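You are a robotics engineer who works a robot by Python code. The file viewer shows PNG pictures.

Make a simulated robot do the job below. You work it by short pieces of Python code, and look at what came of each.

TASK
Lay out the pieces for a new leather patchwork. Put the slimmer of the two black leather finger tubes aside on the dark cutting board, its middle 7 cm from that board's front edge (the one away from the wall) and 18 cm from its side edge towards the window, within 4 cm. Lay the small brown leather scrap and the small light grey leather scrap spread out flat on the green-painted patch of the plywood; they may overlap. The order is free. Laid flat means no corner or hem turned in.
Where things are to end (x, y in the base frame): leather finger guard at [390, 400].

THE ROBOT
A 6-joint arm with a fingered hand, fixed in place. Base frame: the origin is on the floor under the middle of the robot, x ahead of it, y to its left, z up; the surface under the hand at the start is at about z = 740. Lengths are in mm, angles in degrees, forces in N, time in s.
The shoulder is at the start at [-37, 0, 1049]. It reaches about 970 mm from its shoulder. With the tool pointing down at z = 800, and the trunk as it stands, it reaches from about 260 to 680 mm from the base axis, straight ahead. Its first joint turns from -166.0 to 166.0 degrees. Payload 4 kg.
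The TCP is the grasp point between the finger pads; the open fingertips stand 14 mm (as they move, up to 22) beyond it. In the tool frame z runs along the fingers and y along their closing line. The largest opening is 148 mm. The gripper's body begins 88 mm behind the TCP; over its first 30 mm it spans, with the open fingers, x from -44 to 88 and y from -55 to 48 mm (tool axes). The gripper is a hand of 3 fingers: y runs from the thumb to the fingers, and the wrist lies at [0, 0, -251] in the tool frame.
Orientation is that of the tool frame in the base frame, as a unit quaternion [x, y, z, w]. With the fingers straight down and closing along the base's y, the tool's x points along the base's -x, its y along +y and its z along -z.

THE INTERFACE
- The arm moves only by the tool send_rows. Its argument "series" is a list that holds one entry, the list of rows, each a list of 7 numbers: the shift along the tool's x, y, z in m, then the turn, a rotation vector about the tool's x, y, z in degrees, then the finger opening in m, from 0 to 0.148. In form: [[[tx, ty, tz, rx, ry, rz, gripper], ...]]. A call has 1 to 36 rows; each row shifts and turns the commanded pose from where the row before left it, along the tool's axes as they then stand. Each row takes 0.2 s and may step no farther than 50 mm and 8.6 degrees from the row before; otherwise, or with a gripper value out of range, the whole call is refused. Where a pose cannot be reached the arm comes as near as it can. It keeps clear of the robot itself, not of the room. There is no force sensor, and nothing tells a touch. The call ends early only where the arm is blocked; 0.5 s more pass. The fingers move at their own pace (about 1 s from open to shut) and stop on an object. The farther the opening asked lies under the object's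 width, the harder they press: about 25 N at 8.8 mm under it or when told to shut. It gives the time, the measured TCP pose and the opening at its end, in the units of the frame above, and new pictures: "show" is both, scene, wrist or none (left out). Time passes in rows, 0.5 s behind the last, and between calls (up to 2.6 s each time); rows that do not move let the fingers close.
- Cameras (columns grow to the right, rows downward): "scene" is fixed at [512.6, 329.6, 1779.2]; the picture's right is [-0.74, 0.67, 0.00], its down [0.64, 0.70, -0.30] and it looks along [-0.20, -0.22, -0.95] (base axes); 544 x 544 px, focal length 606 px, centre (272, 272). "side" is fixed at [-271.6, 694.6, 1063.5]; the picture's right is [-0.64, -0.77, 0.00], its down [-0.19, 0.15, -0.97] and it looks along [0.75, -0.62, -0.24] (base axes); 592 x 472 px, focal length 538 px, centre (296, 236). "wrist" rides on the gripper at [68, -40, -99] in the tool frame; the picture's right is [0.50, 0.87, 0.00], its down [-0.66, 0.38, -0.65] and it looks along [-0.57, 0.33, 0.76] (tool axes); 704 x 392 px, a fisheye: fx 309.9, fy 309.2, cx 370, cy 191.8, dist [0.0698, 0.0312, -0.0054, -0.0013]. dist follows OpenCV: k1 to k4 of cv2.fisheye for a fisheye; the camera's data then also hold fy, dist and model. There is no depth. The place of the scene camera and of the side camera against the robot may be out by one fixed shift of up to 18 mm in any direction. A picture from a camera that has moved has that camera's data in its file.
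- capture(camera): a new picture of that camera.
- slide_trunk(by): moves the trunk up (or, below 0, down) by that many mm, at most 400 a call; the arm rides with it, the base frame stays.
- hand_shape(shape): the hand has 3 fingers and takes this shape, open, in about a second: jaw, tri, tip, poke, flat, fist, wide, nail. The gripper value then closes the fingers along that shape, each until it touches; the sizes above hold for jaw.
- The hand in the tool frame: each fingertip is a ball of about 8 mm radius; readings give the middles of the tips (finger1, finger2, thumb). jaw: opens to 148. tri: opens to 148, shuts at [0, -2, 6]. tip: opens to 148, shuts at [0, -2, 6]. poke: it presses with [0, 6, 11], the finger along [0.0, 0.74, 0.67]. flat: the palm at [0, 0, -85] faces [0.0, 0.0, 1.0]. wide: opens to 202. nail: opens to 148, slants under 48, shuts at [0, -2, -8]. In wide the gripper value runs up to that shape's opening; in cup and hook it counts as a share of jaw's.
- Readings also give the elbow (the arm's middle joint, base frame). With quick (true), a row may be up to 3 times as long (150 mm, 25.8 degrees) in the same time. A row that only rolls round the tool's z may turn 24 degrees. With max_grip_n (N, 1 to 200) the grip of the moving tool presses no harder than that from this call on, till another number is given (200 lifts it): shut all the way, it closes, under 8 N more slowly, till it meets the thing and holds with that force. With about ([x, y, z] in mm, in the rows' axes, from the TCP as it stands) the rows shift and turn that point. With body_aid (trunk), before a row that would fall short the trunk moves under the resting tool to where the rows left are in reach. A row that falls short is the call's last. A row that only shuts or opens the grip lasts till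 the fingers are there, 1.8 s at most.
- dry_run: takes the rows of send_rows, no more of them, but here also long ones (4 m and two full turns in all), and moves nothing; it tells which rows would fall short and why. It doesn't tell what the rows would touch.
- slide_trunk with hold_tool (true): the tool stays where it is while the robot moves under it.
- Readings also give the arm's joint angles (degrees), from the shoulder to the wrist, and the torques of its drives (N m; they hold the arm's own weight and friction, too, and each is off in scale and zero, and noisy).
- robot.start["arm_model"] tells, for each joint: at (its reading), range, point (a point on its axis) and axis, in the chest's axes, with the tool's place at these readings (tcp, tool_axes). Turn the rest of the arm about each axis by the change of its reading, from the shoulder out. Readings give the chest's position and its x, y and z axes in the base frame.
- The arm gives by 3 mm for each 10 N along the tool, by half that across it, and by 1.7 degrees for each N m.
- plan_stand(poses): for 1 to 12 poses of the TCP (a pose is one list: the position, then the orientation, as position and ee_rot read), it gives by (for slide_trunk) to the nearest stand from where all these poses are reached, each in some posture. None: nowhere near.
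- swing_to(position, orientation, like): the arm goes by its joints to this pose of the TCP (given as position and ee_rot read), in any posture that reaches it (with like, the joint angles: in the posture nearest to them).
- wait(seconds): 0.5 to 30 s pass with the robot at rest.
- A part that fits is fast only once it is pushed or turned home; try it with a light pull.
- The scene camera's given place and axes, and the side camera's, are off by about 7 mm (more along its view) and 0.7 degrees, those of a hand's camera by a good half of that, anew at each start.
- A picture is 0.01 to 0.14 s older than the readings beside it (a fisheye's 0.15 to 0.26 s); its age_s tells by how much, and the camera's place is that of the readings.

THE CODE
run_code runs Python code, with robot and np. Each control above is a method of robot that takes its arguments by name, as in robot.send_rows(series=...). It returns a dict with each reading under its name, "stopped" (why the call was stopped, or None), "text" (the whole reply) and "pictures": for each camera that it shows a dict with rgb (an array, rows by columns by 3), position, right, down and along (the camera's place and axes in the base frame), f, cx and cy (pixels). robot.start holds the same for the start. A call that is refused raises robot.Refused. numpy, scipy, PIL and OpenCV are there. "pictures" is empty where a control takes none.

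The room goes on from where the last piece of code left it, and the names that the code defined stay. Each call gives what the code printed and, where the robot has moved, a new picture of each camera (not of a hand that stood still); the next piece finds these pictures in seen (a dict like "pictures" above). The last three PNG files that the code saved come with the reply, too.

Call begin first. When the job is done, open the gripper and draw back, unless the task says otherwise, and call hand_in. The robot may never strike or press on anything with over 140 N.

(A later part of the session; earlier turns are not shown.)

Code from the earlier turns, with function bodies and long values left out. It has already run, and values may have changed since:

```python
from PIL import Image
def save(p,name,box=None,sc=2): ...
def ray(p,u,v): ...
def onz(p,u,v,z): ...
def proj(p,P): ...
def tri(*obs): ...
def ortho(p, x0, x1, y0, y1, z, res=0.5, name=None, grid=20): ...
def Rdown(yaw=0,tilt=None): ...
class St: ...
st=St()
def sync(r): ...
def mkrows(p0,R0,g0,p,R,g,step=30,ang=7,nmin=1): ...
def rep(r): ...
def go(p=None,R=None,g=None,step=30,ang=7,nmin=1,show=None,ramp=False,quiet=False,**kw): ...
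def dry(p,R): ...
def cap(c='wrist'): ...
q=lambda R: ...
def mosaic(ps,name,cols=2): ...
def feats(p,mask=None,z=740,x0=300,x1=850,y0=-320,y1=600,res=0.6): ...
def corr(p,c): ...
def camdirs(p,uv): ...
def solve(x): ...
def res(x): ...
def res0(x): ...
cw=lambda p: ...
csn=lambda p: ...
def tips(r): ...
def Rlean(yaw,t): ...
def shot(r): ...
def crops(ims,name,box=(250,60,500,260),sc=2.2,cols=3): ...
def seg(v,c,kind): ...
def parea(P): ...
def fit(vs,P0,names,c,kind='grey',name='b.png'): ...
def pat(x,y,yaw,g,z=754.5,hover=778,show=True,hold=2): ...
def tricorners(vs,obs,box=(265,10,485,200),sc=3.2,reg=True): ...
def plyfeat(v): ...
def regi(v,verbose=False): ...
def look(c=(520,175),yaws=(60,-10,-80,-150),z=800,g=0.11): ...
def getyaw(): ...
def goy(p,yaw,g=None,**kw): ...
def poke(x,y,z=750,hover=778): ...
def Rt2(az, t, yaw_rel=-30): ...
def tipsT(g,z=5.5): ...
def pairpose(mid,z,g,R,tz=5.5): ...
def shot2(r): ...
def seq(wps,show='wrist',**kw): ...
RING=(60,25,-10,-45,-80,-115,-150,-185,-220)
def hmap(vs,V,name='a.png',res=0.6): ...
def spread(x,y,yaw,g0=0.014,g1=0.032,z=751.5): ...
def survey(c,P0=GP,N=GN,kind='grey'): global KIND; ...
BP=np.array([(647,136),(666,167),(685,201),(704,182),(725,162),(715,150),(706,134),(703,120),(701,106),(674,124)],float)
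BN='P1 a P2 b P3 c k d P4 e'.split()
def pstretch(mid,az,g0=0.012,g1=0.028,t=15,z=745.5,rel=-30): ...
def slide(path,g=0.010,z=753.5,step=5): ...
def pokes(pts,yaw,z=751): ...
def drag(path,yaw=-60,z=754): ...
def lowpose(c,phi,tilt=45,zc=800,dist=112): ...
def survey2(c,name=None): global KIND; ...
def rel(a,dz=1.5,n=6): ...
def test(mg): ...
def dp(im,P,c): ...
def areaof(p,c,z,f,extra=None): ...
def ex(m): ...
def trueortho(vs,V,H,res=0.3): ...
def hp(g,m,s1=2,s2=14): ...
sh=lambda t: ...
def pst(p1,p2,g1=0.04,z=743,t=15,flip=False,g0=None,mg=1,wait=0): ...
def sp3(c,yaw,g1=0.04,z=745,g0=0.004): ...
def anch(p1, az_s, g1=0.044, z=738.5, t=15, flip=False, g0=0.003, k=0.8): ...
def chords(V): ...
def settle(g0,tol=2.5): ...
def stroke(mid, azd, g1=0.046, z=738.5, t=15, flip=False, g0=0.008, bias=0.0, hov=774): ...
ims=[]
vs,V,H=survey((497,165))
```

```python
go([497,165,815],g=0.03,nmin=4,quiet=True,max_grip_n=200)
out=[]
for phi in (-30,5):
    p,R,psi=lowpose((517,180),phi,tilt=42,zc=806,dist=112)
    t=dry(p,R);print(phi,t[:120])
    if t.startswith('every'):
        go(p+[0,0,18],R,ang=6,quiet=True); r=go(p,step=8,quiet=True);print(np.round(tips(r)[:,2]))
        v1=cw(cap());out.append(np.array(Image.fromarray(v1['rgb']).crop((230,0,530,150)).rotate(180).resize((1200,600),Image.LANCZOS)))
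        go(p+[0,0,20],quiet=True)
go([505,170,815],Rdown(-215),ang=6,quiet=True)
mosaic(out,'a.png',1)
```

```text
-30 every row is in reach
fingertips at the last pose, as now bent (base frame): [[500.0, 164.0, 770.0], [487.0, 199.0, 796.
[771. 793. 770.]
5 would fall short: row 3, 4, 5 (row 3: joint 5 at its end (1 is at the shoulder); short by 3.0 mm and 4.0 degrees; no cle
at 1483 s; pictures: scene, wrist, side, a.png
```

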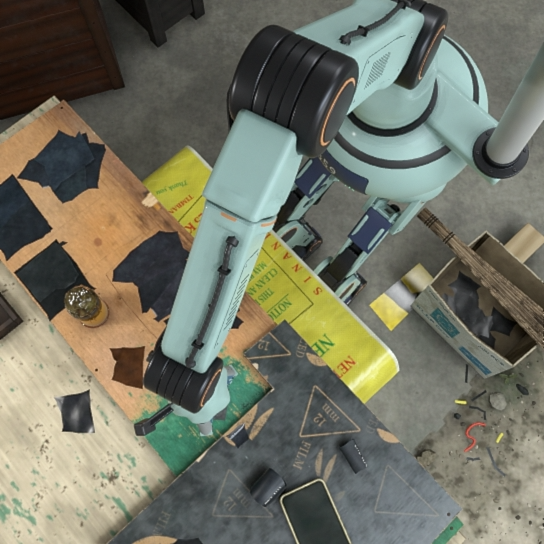

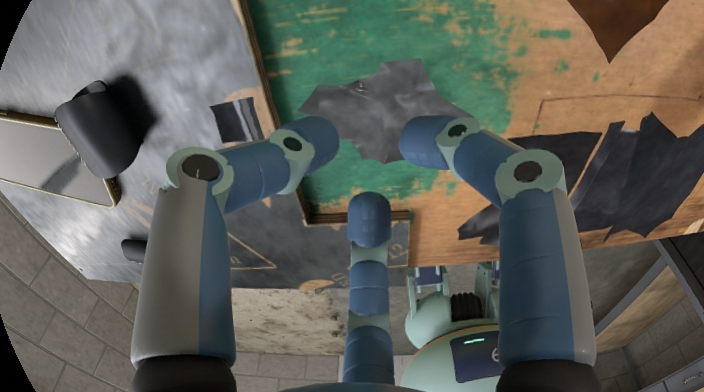

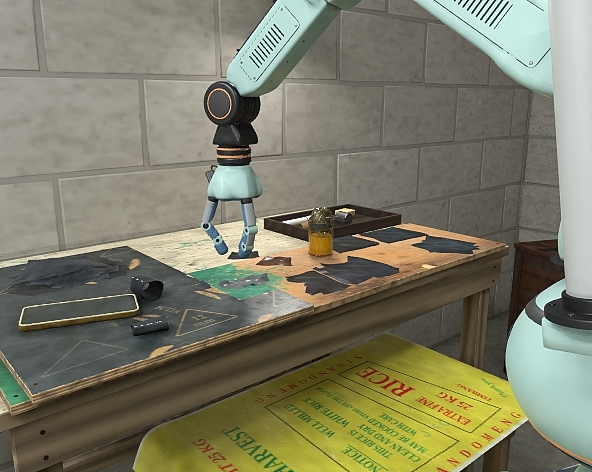

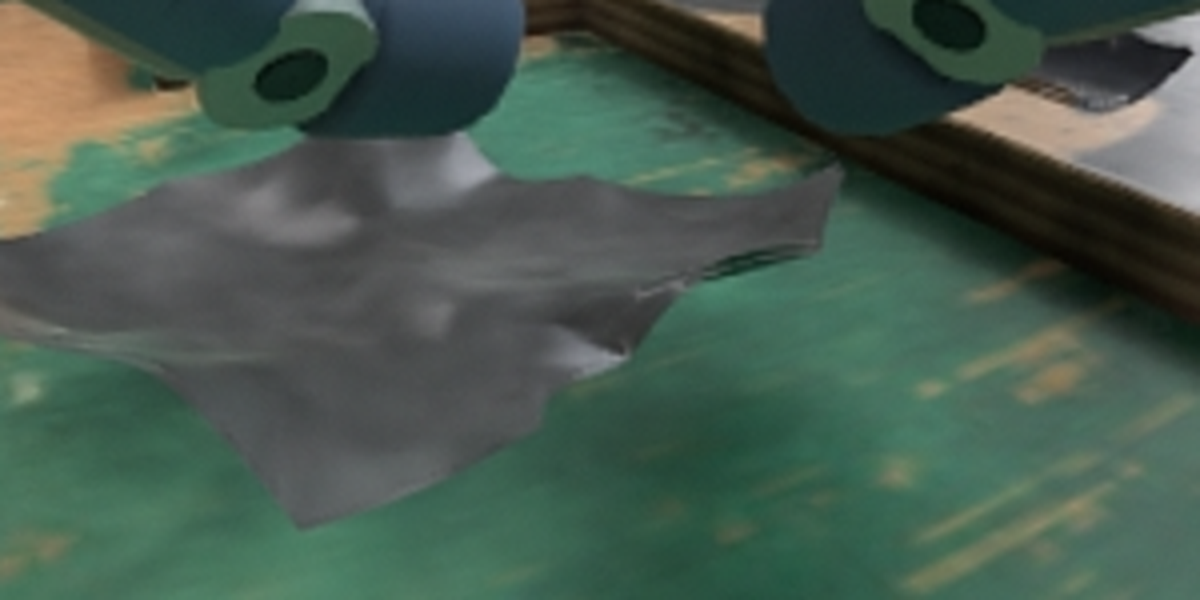

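```python
def sp3(c,yaw,g1=0.04,z=741,g0=0.008):
    goy([c[0],c[1],800],yaw,g=g0,max_grip_n=200)
    go([*c,784],nmin=4,quiet=True);settle(g0)
    r=go([*c,774],step=5,quiet=True,max_grip_n=1);L=settle(g0)
    dg=g1-g0;P=lambda zz,g:([c[0],c[1],zz],g)
    r=seq([(*P(756,g0),5),(*P(z+7,g0),1),(*P(z+1,g0+.004),1),(*P(z,g0+dg*.33),1),(*P(z,g0+dg*.55),1),(*P(z,g0+dg*.78),1),(*P(z,g1),1)]);shot2(r)
    T=tips(r);print('   start',round(L,1),'now',np.round([np.linalg.norm(T[i]-T[i-1]) for i in range(3)],1),'nominal',round(15+870*g1,1))
    seq([(*P(z+18,g1),8),(*P(785,g1+.01),3)])
ims=[]
sp3((497,161),-170,g1=0.040,z=741)
vs,V=survey2((497,163))
crops(ims,'a.png',box=(200,30,540,250),sc=2.6,cols=1)
```

```text
tq -4.0 -0.24 tips [[517.5, 154.9, 748.9], [480.5, 148.4, 749.1], [493.7, 181.4, 748.6]]
   start 20.5 now [35.7 37.5 35.5] nominal 49.8
A(506,214,h13.0) a(513,206,h12.1) B(518,200,h14.5) C(517,177,h4.5) D(529,165,h3.7) E(530,146,h1.8) F(509,134,h6.8) G(498,115,h7.0) H(476,124,h2.7) I(473,134,h4.1) J(465,145,h3.3) K(467,166,h9.6) L(470,179,h8.9) M(487,197,h0.7)
area ratio 0.792 rms 0.95
{'AG': 98.8, 'DK': 62.6, 'EL': 68.3, 'BJ': 77.4, 'AD': 54.9, 'CM': 37.2, 'FJ': 45.6, 'CL': 47.5, 'BD': 38.6, 'BL': 53.0}
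at 1504 s; pictures: scene, wrist, side, b.png, a.png
```

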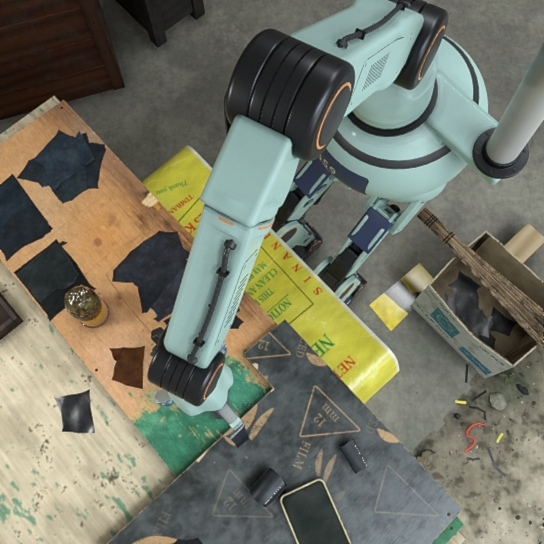

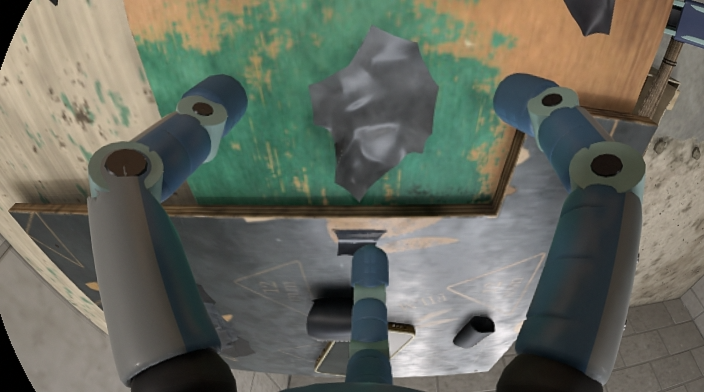

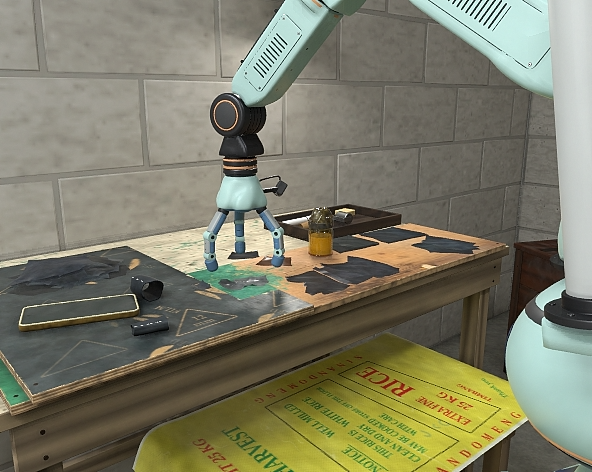

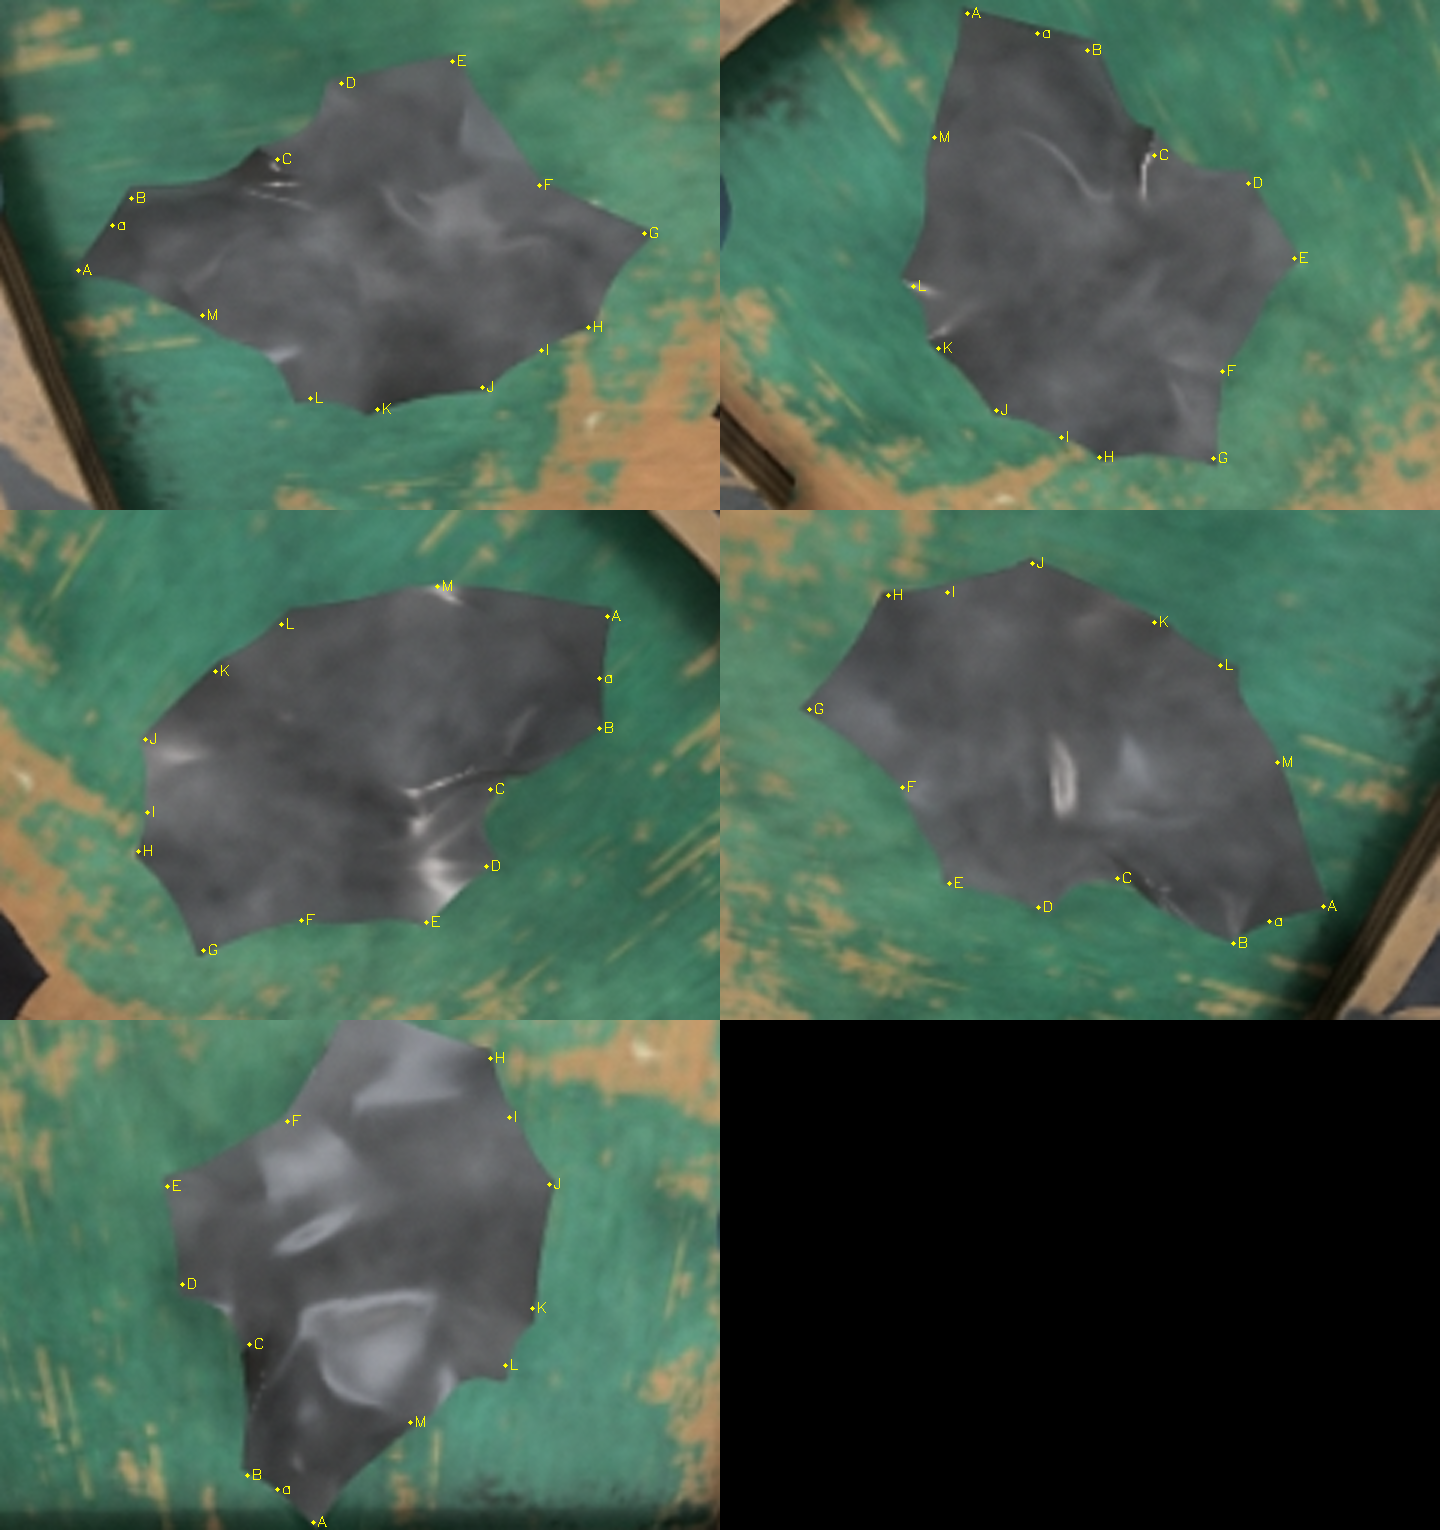

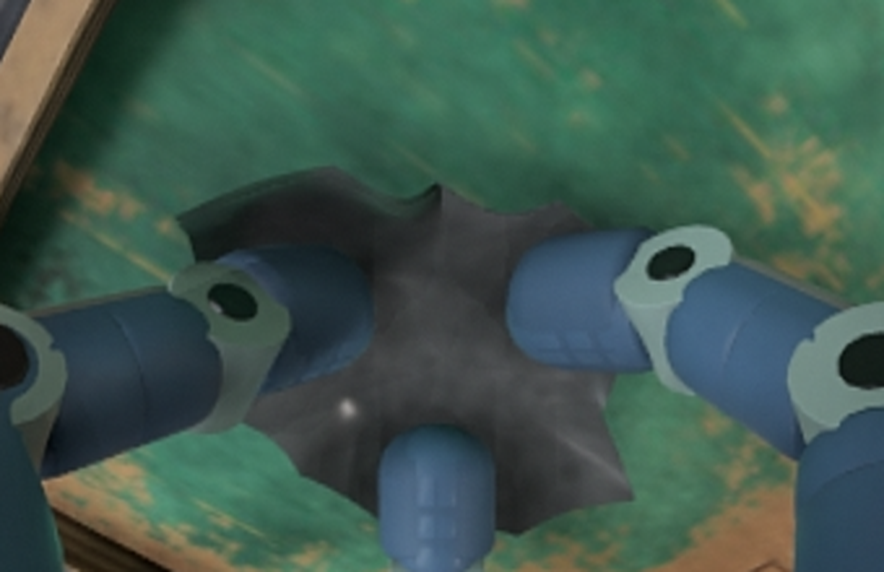

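```python
ims=[]
stroke((499,170),62,g1=0.05,z=740.5)
vs,V=survey2((497,163))
crops(ims,'a.png',box=(200,30,540,250),sc=2.1,cols=2)
```

```text
tq -5.28 0.73 tips [[511.5, 196.1, 748.8], [542.6, 150.1, 759.2], [488.2, 147.9, 749.4]]
   start 20.5 now 53.6 nominal 58.5
A(505,216,h6.2) a(513,208,h3.9) B(520,203,h5.0) C(520,174,h2.9) D(529,168,h4.1) E(530,148,h2.1) F(510,136,h11.7) G(502,117,h14.0) H(480,122,h7.2) I(474,134,h6.5) J(466,143,h4.8) K(467,164,h10.2) L(470,176,h8.0) M(486,196,h4.4)
area ratio 0.796 rms 1.03
{'AG': 99.7, 'DK': 62.1, 'EL': 66.8, 'BJ': 80.7, 'AD': 54.0, 'CM': 40.1, 'FJ': 45.2, 'CL': 50.4, 'BD': 37.0, 'BL': 56.8}
at 1528 s; pictures: scene, wrist, side, b.png, a.png
```

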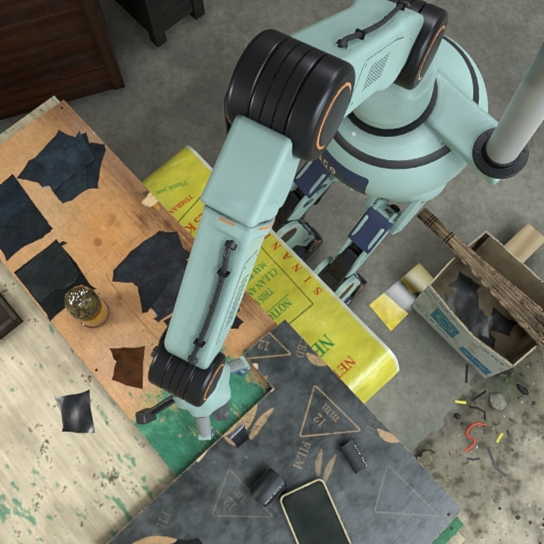

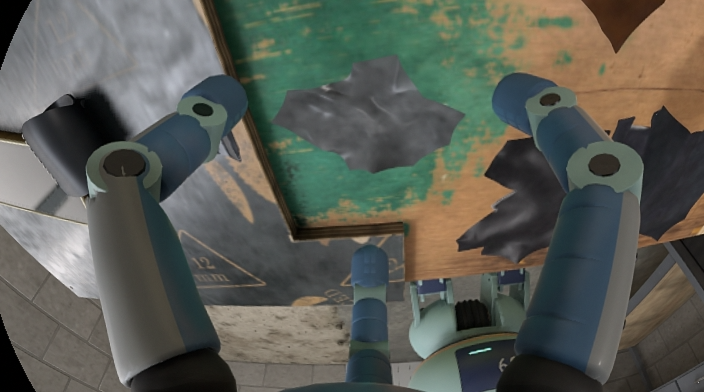

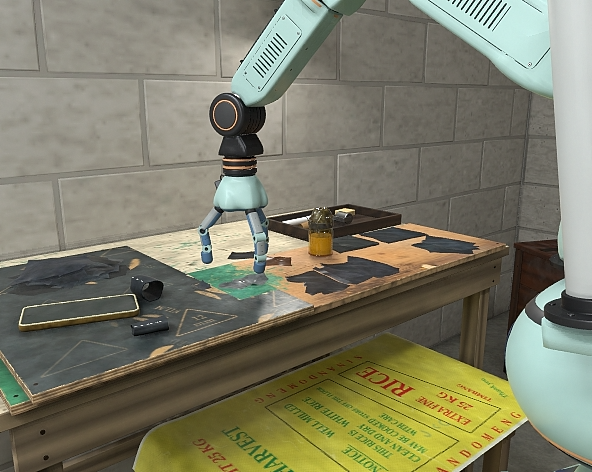

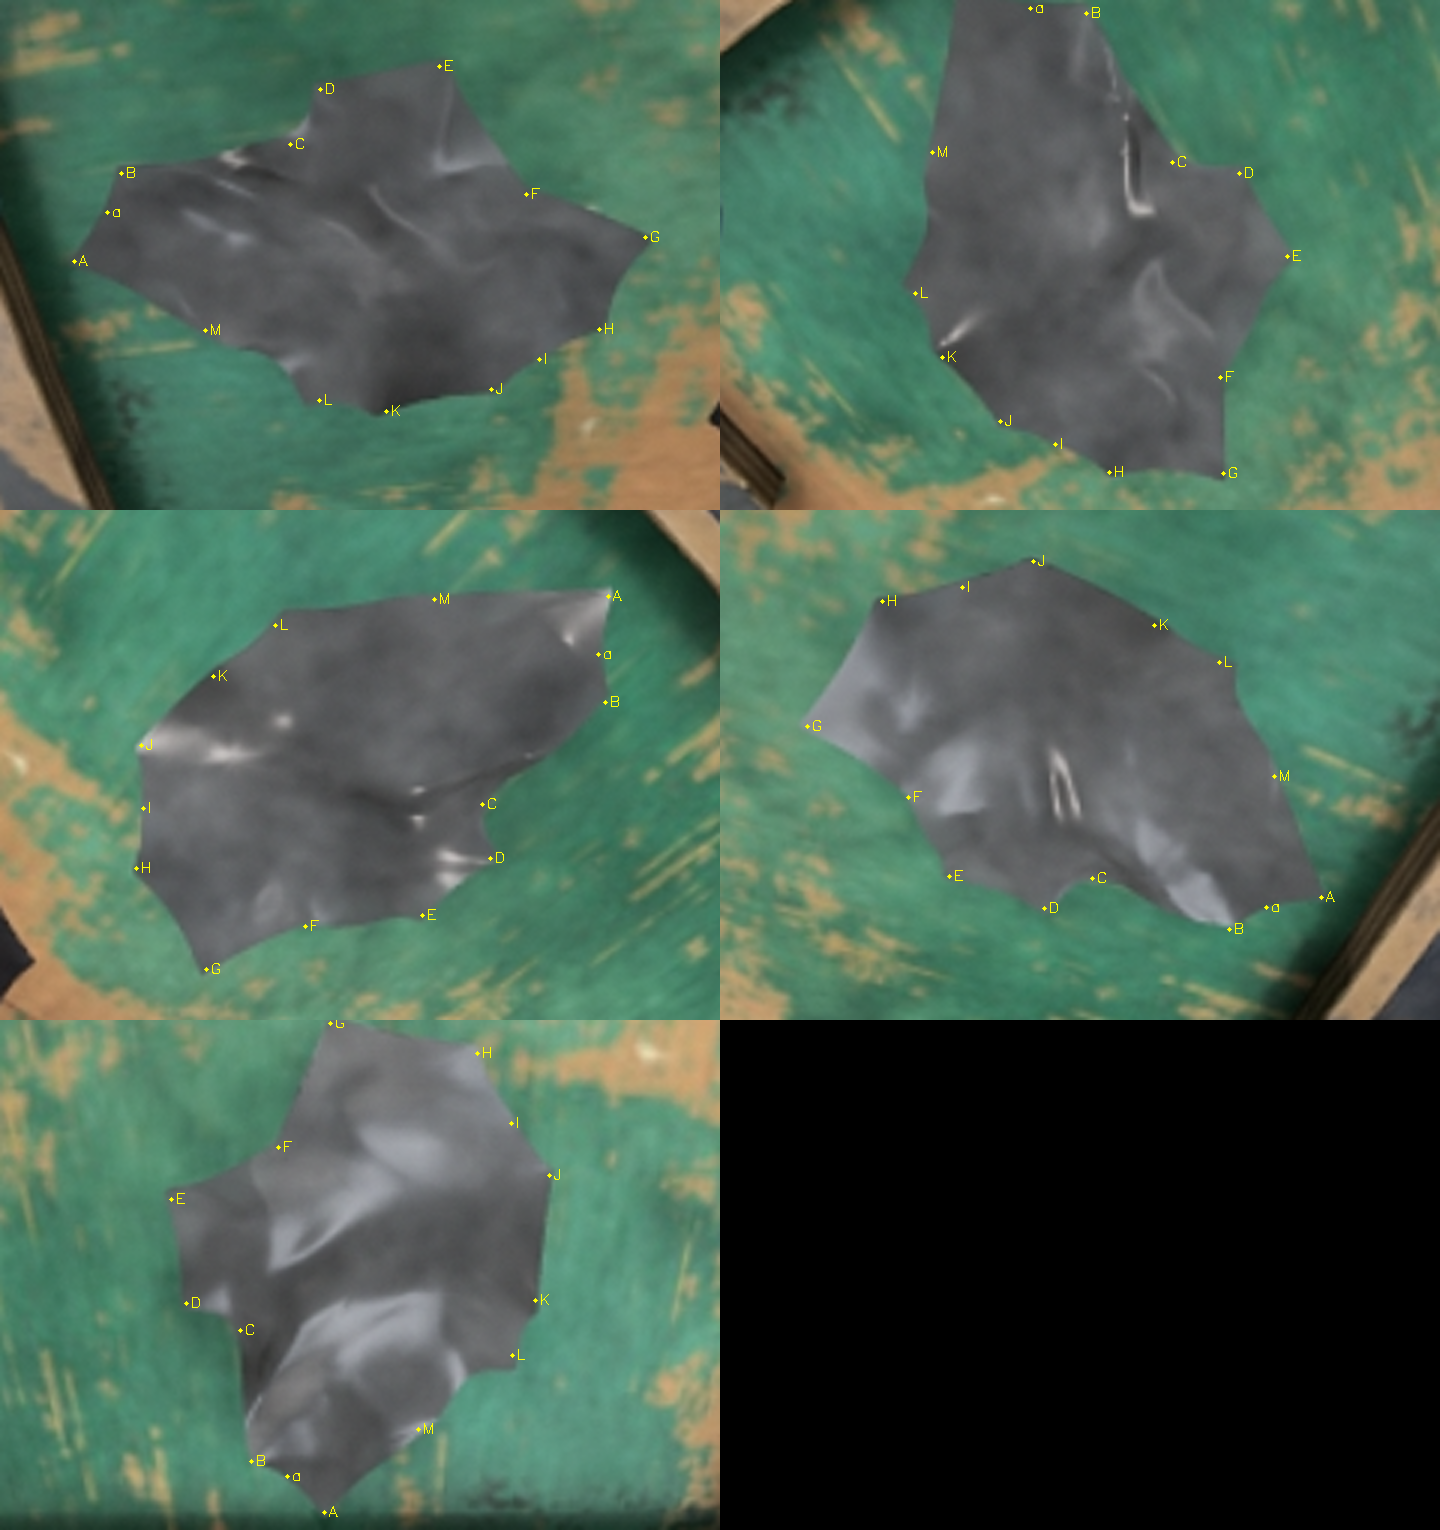

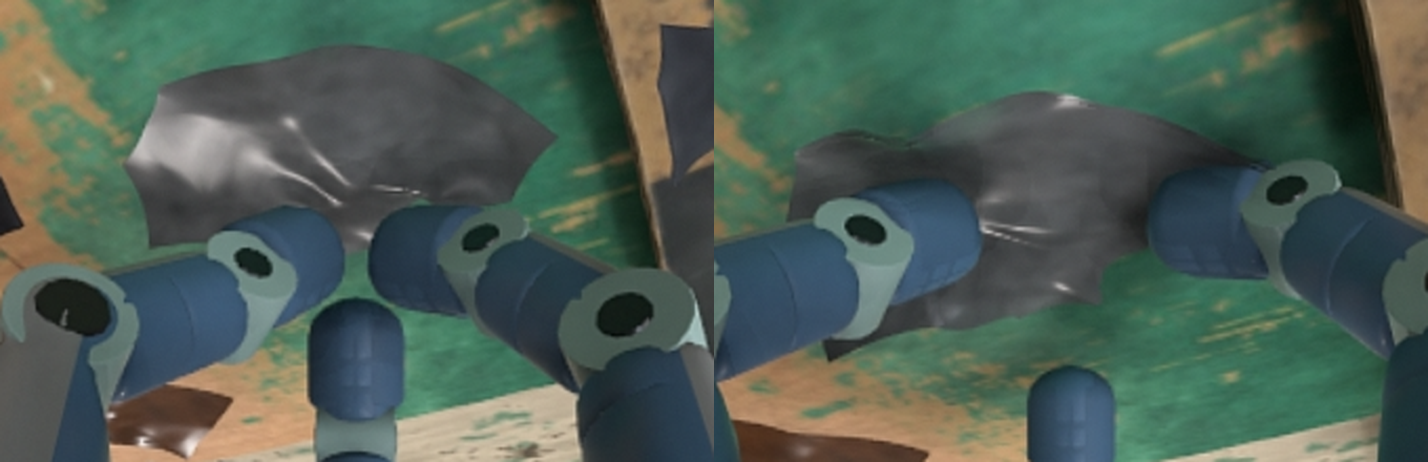

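```python
ims=[]
stroke((498,150),103,g1=0.05,z=741)
vs,V=survey2((497,163))
crops(ims,'a.png',box=(200,30,540,250),sc=2.1,cols=2)
```

```text
tq -6.44 -0.2 tips [[491.4, 177.3, 748.1], [545.0, 163.0, 757.6], [505.0, 126.6, 749.1]]
   start 20.8 now 52.5 nominal 58.5
A(509,212,h8.0) a(516,205,h5.6) B(523,200,h6.2) C(522,171,h2.9) D(531,164,h4.6) E(532,145,h1.9) F(513,133,h9.8) G(504,113,h11.5) H(482,120,h5.6) I(475,132,h5.4) J(468,141,h3.6) K(470,162,h8.5) L(473,175,h7.8) M(490,195,h3.0)
area ratio 0.803 rms 0.98
{'AG': 99.7, 'DK': 62.0, 'EL': 67.1, 'BJ': 80.6, 'AD': 53.3, 'CM': 40.1, 'FJ': 46.1, 'CL': 50.0, 'BD': 37.3, 'BL': 56.7}
at 1554 s; pictures: scene, wrist, side, b.png, a.png
```

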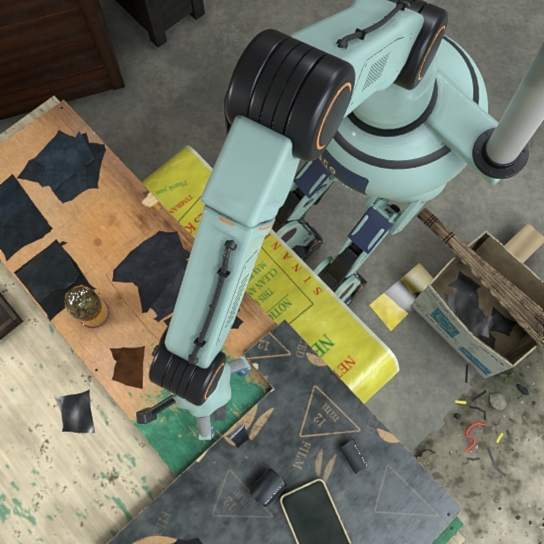

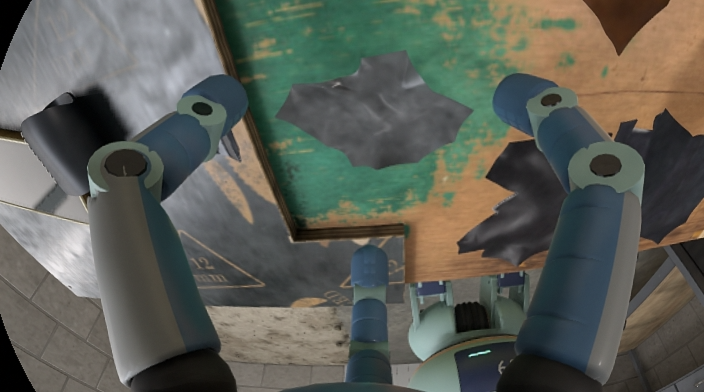

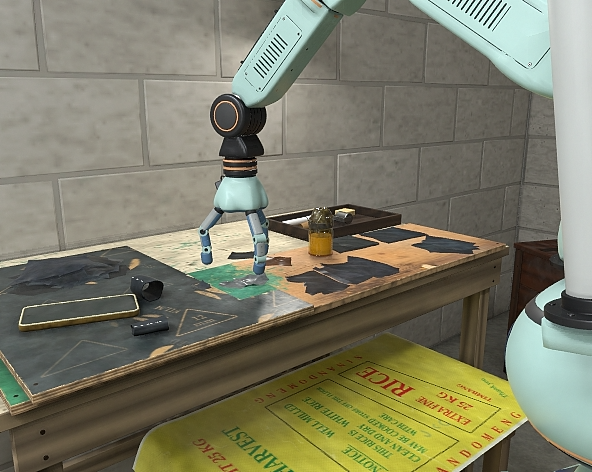

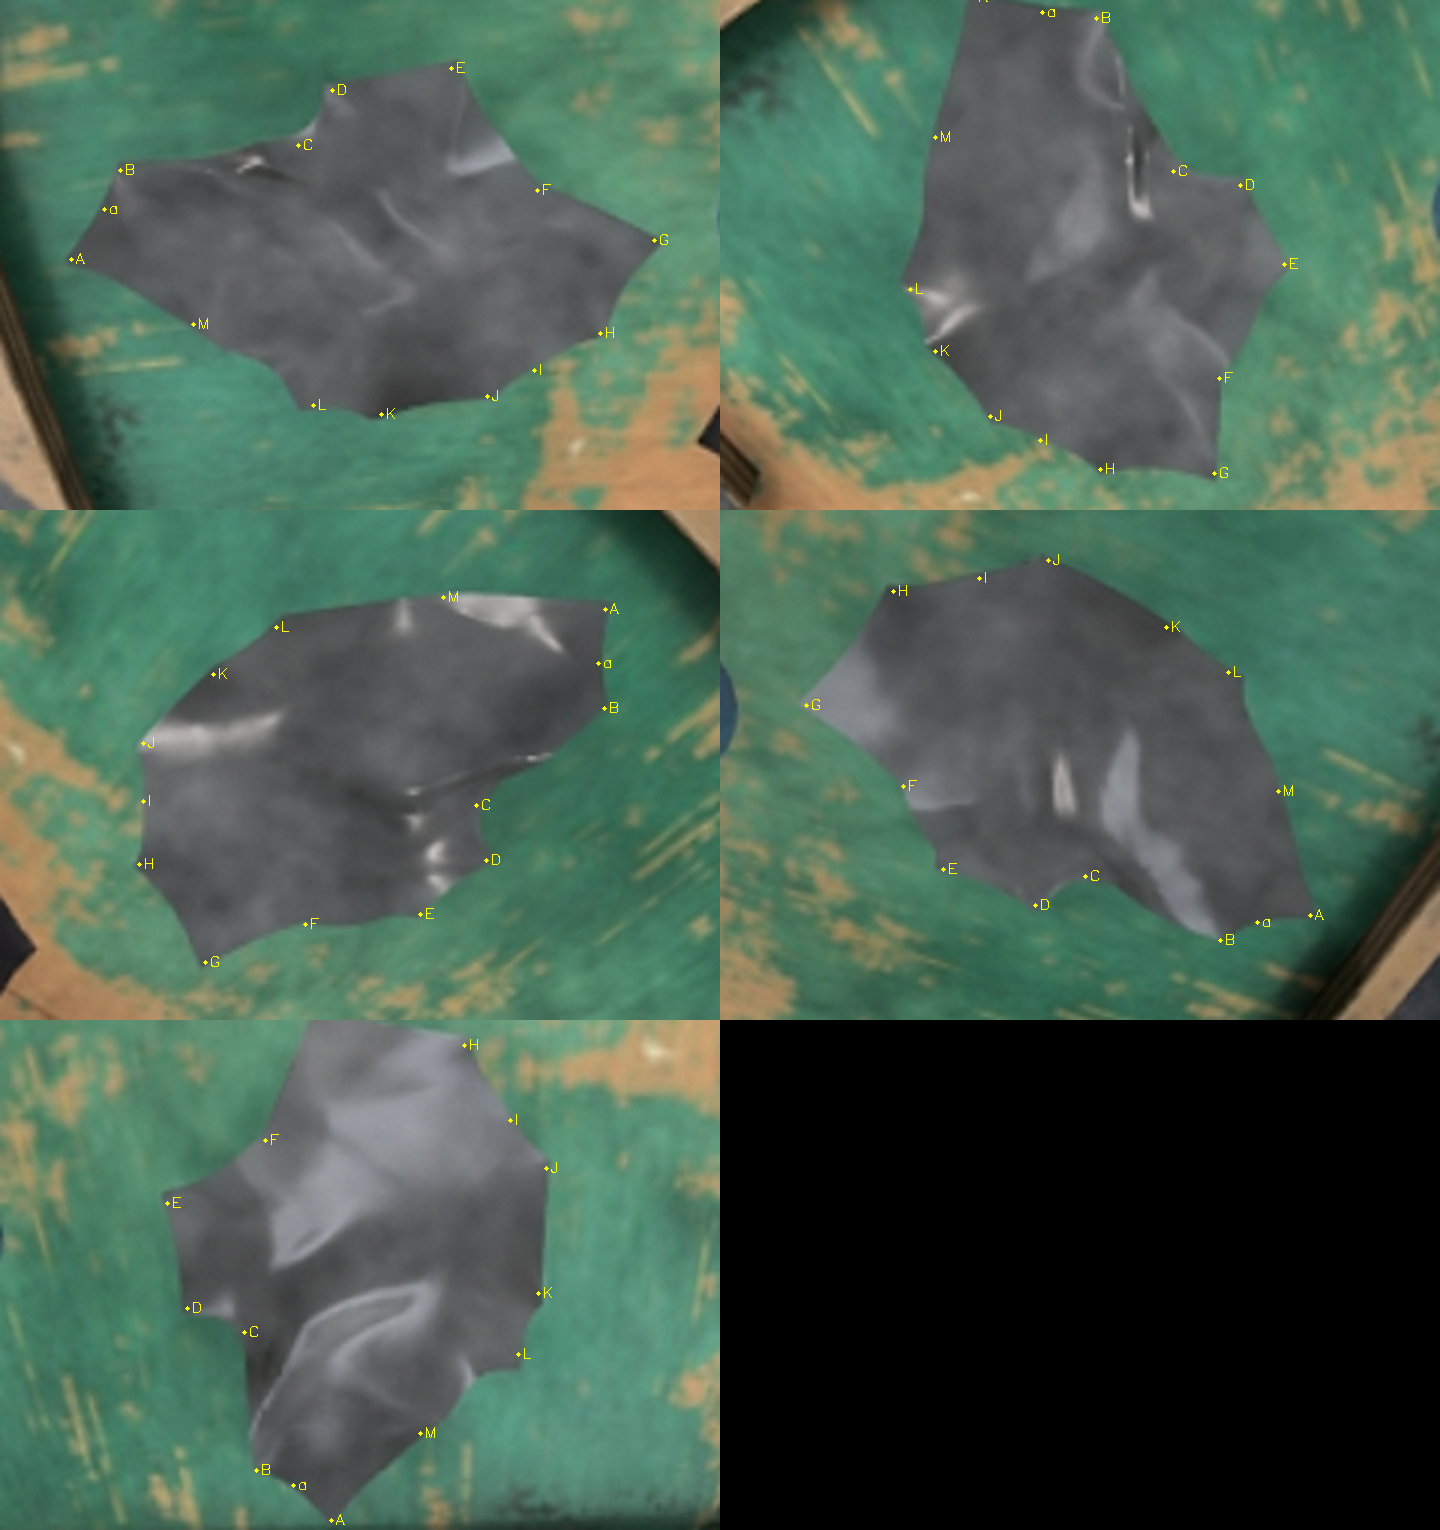

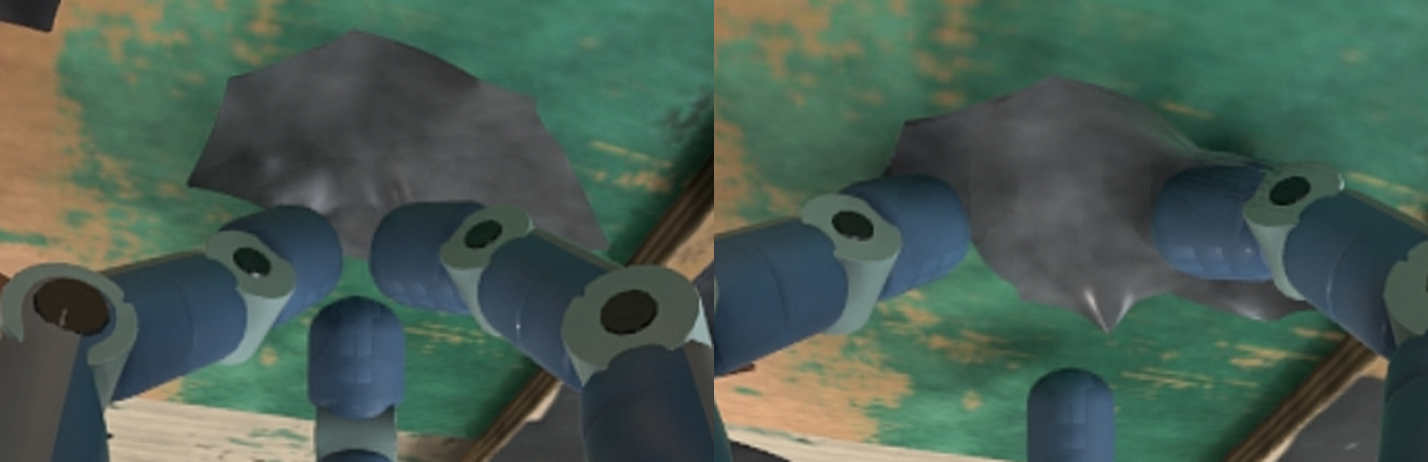

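```python
ims=[]
go([497,163,815],quiet=True)
goy([572,45,812],-70,max_grip_n=200)
robot.hand_shape(shape='poke'); st.g=0.148
go([571,44,778],step=10,quiet=True);go([571,44,762],step=5,quiet=True)
shot2(go([571,44,754],step=3,quiet=True))
shot2(go([568,70,754],Rdown(-30),step=4,ang=4,quiet=True))
crops(ims,'a.png',box=(200,20,540,300),sc=2.1,cols=2)
```

```text
tq -16.0 -6.39 tips [[575.1, 66.6, 789.1], [585.3, 35.2, 787.5], [573.5, 48.2, 750.5]]
   tq -12.9 -2.9 tips [[559.5, 88.3, 788.8], [587.4, 70.6, 787.3], [568.2, 70.0, 749.8]]
at 1567 s; pictures: scene, wrist, side, a.png
```

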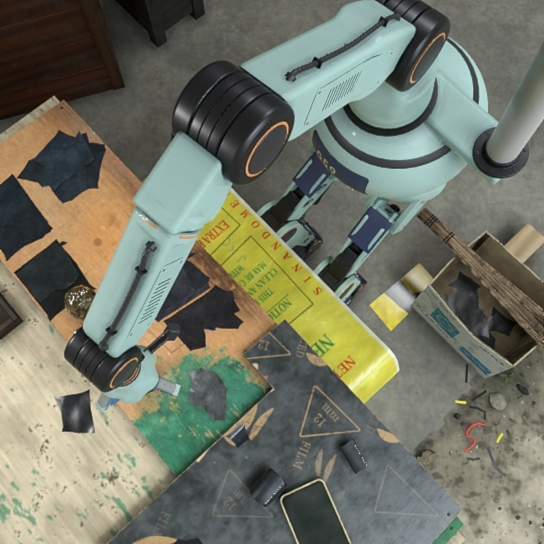

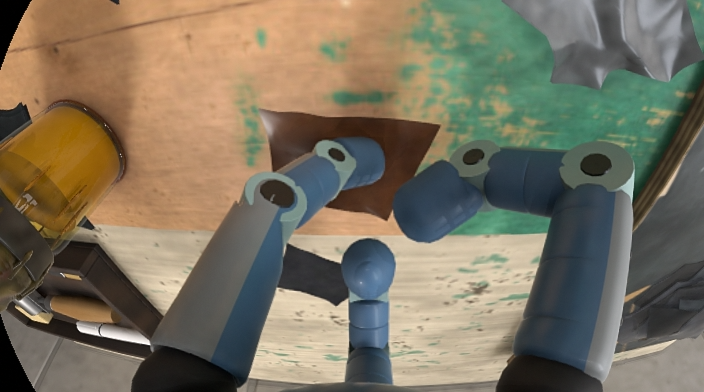

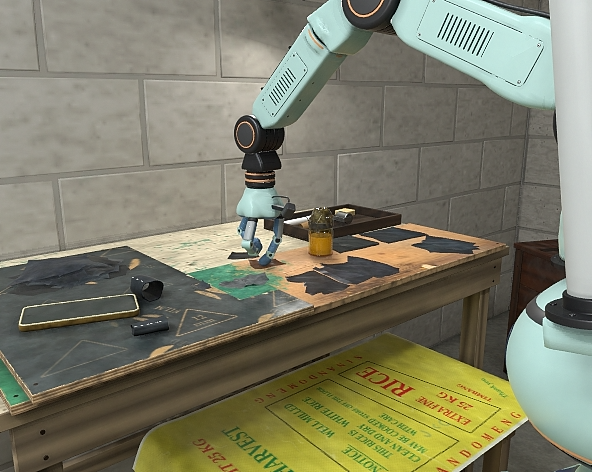

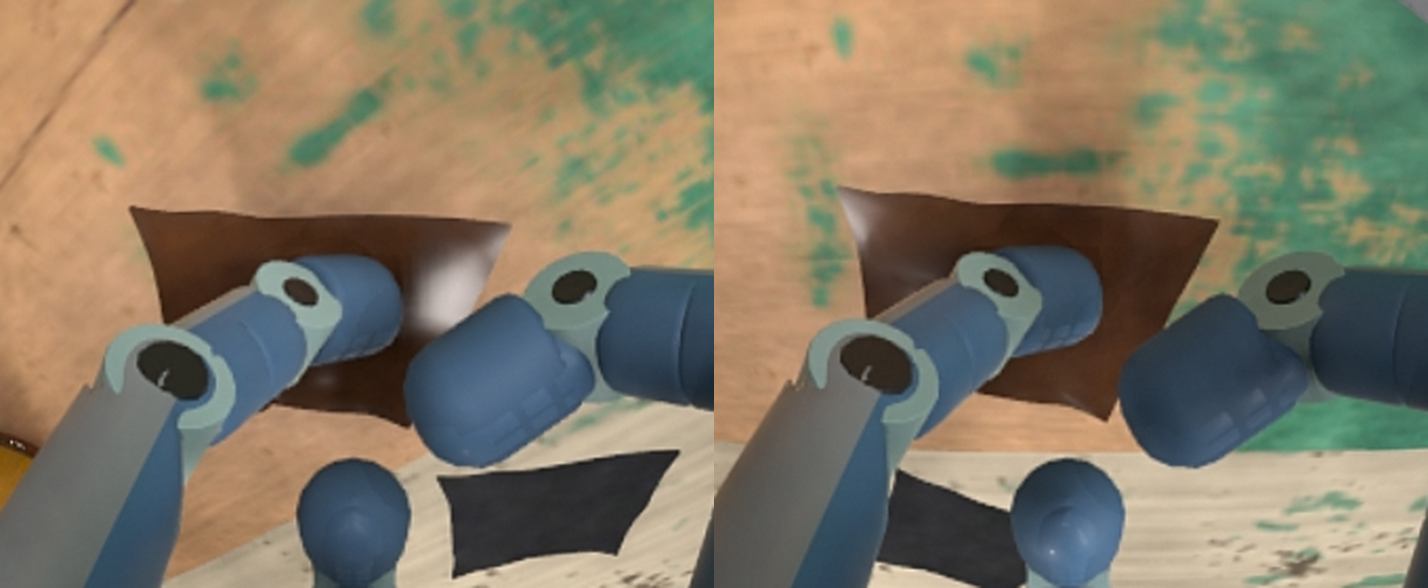

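```python
ims=[]
shot2(go([566,125,754],step=4,quiet=True))
shot2(go([564,178,754],step=4,quiet=True))
go([564,178,762],step=2,quiet=True);go([564,178,785],step=5,quiet=True);go([564,178,810],quiet=True)
robot.hand_shape(shape='tip'); st.g=0.148
vsb=look((565,168),yaws=RING,z=797)
KIND='brown'
VB=fit(vsb[::2],BP,BN,(572,168),'brown');HB=hmap(vsb,VB)
mosaic([ortho(vsb[i],450,640,95,240,743,0.25,None,20) for i in (1,6)],'c.png',2)
```

```text
tq -12.76 -4.32 tips [[557.3, 141.3, 788.3], [585.3, 123.9, 786.7], [566.8, 124.1, 749.7]]
   tq -13.78 -4.49 tips [[555.9, 195.0, 788.8], [583.9, 177.4, 787.2], [565.3, 177.7, 750.2]]
P1(388,112,h1212.4) a(1180,232,h159.6) P2(276,543,h1634.3) b(538,181,h-86.5) P3(614,204,h158.4) c(753,601,h-164.8) k(643,409,h-340.0) d(625,-28,h-2.4) P4(547,94,h189.6) e(577,164,h-269.8)
area ratio 37.223 rms 101.27
height pct 50/90/max [11. 12. 18.]
at 1591 s; pictures: scene, wrist, side, b.png, a.png, c.png
```

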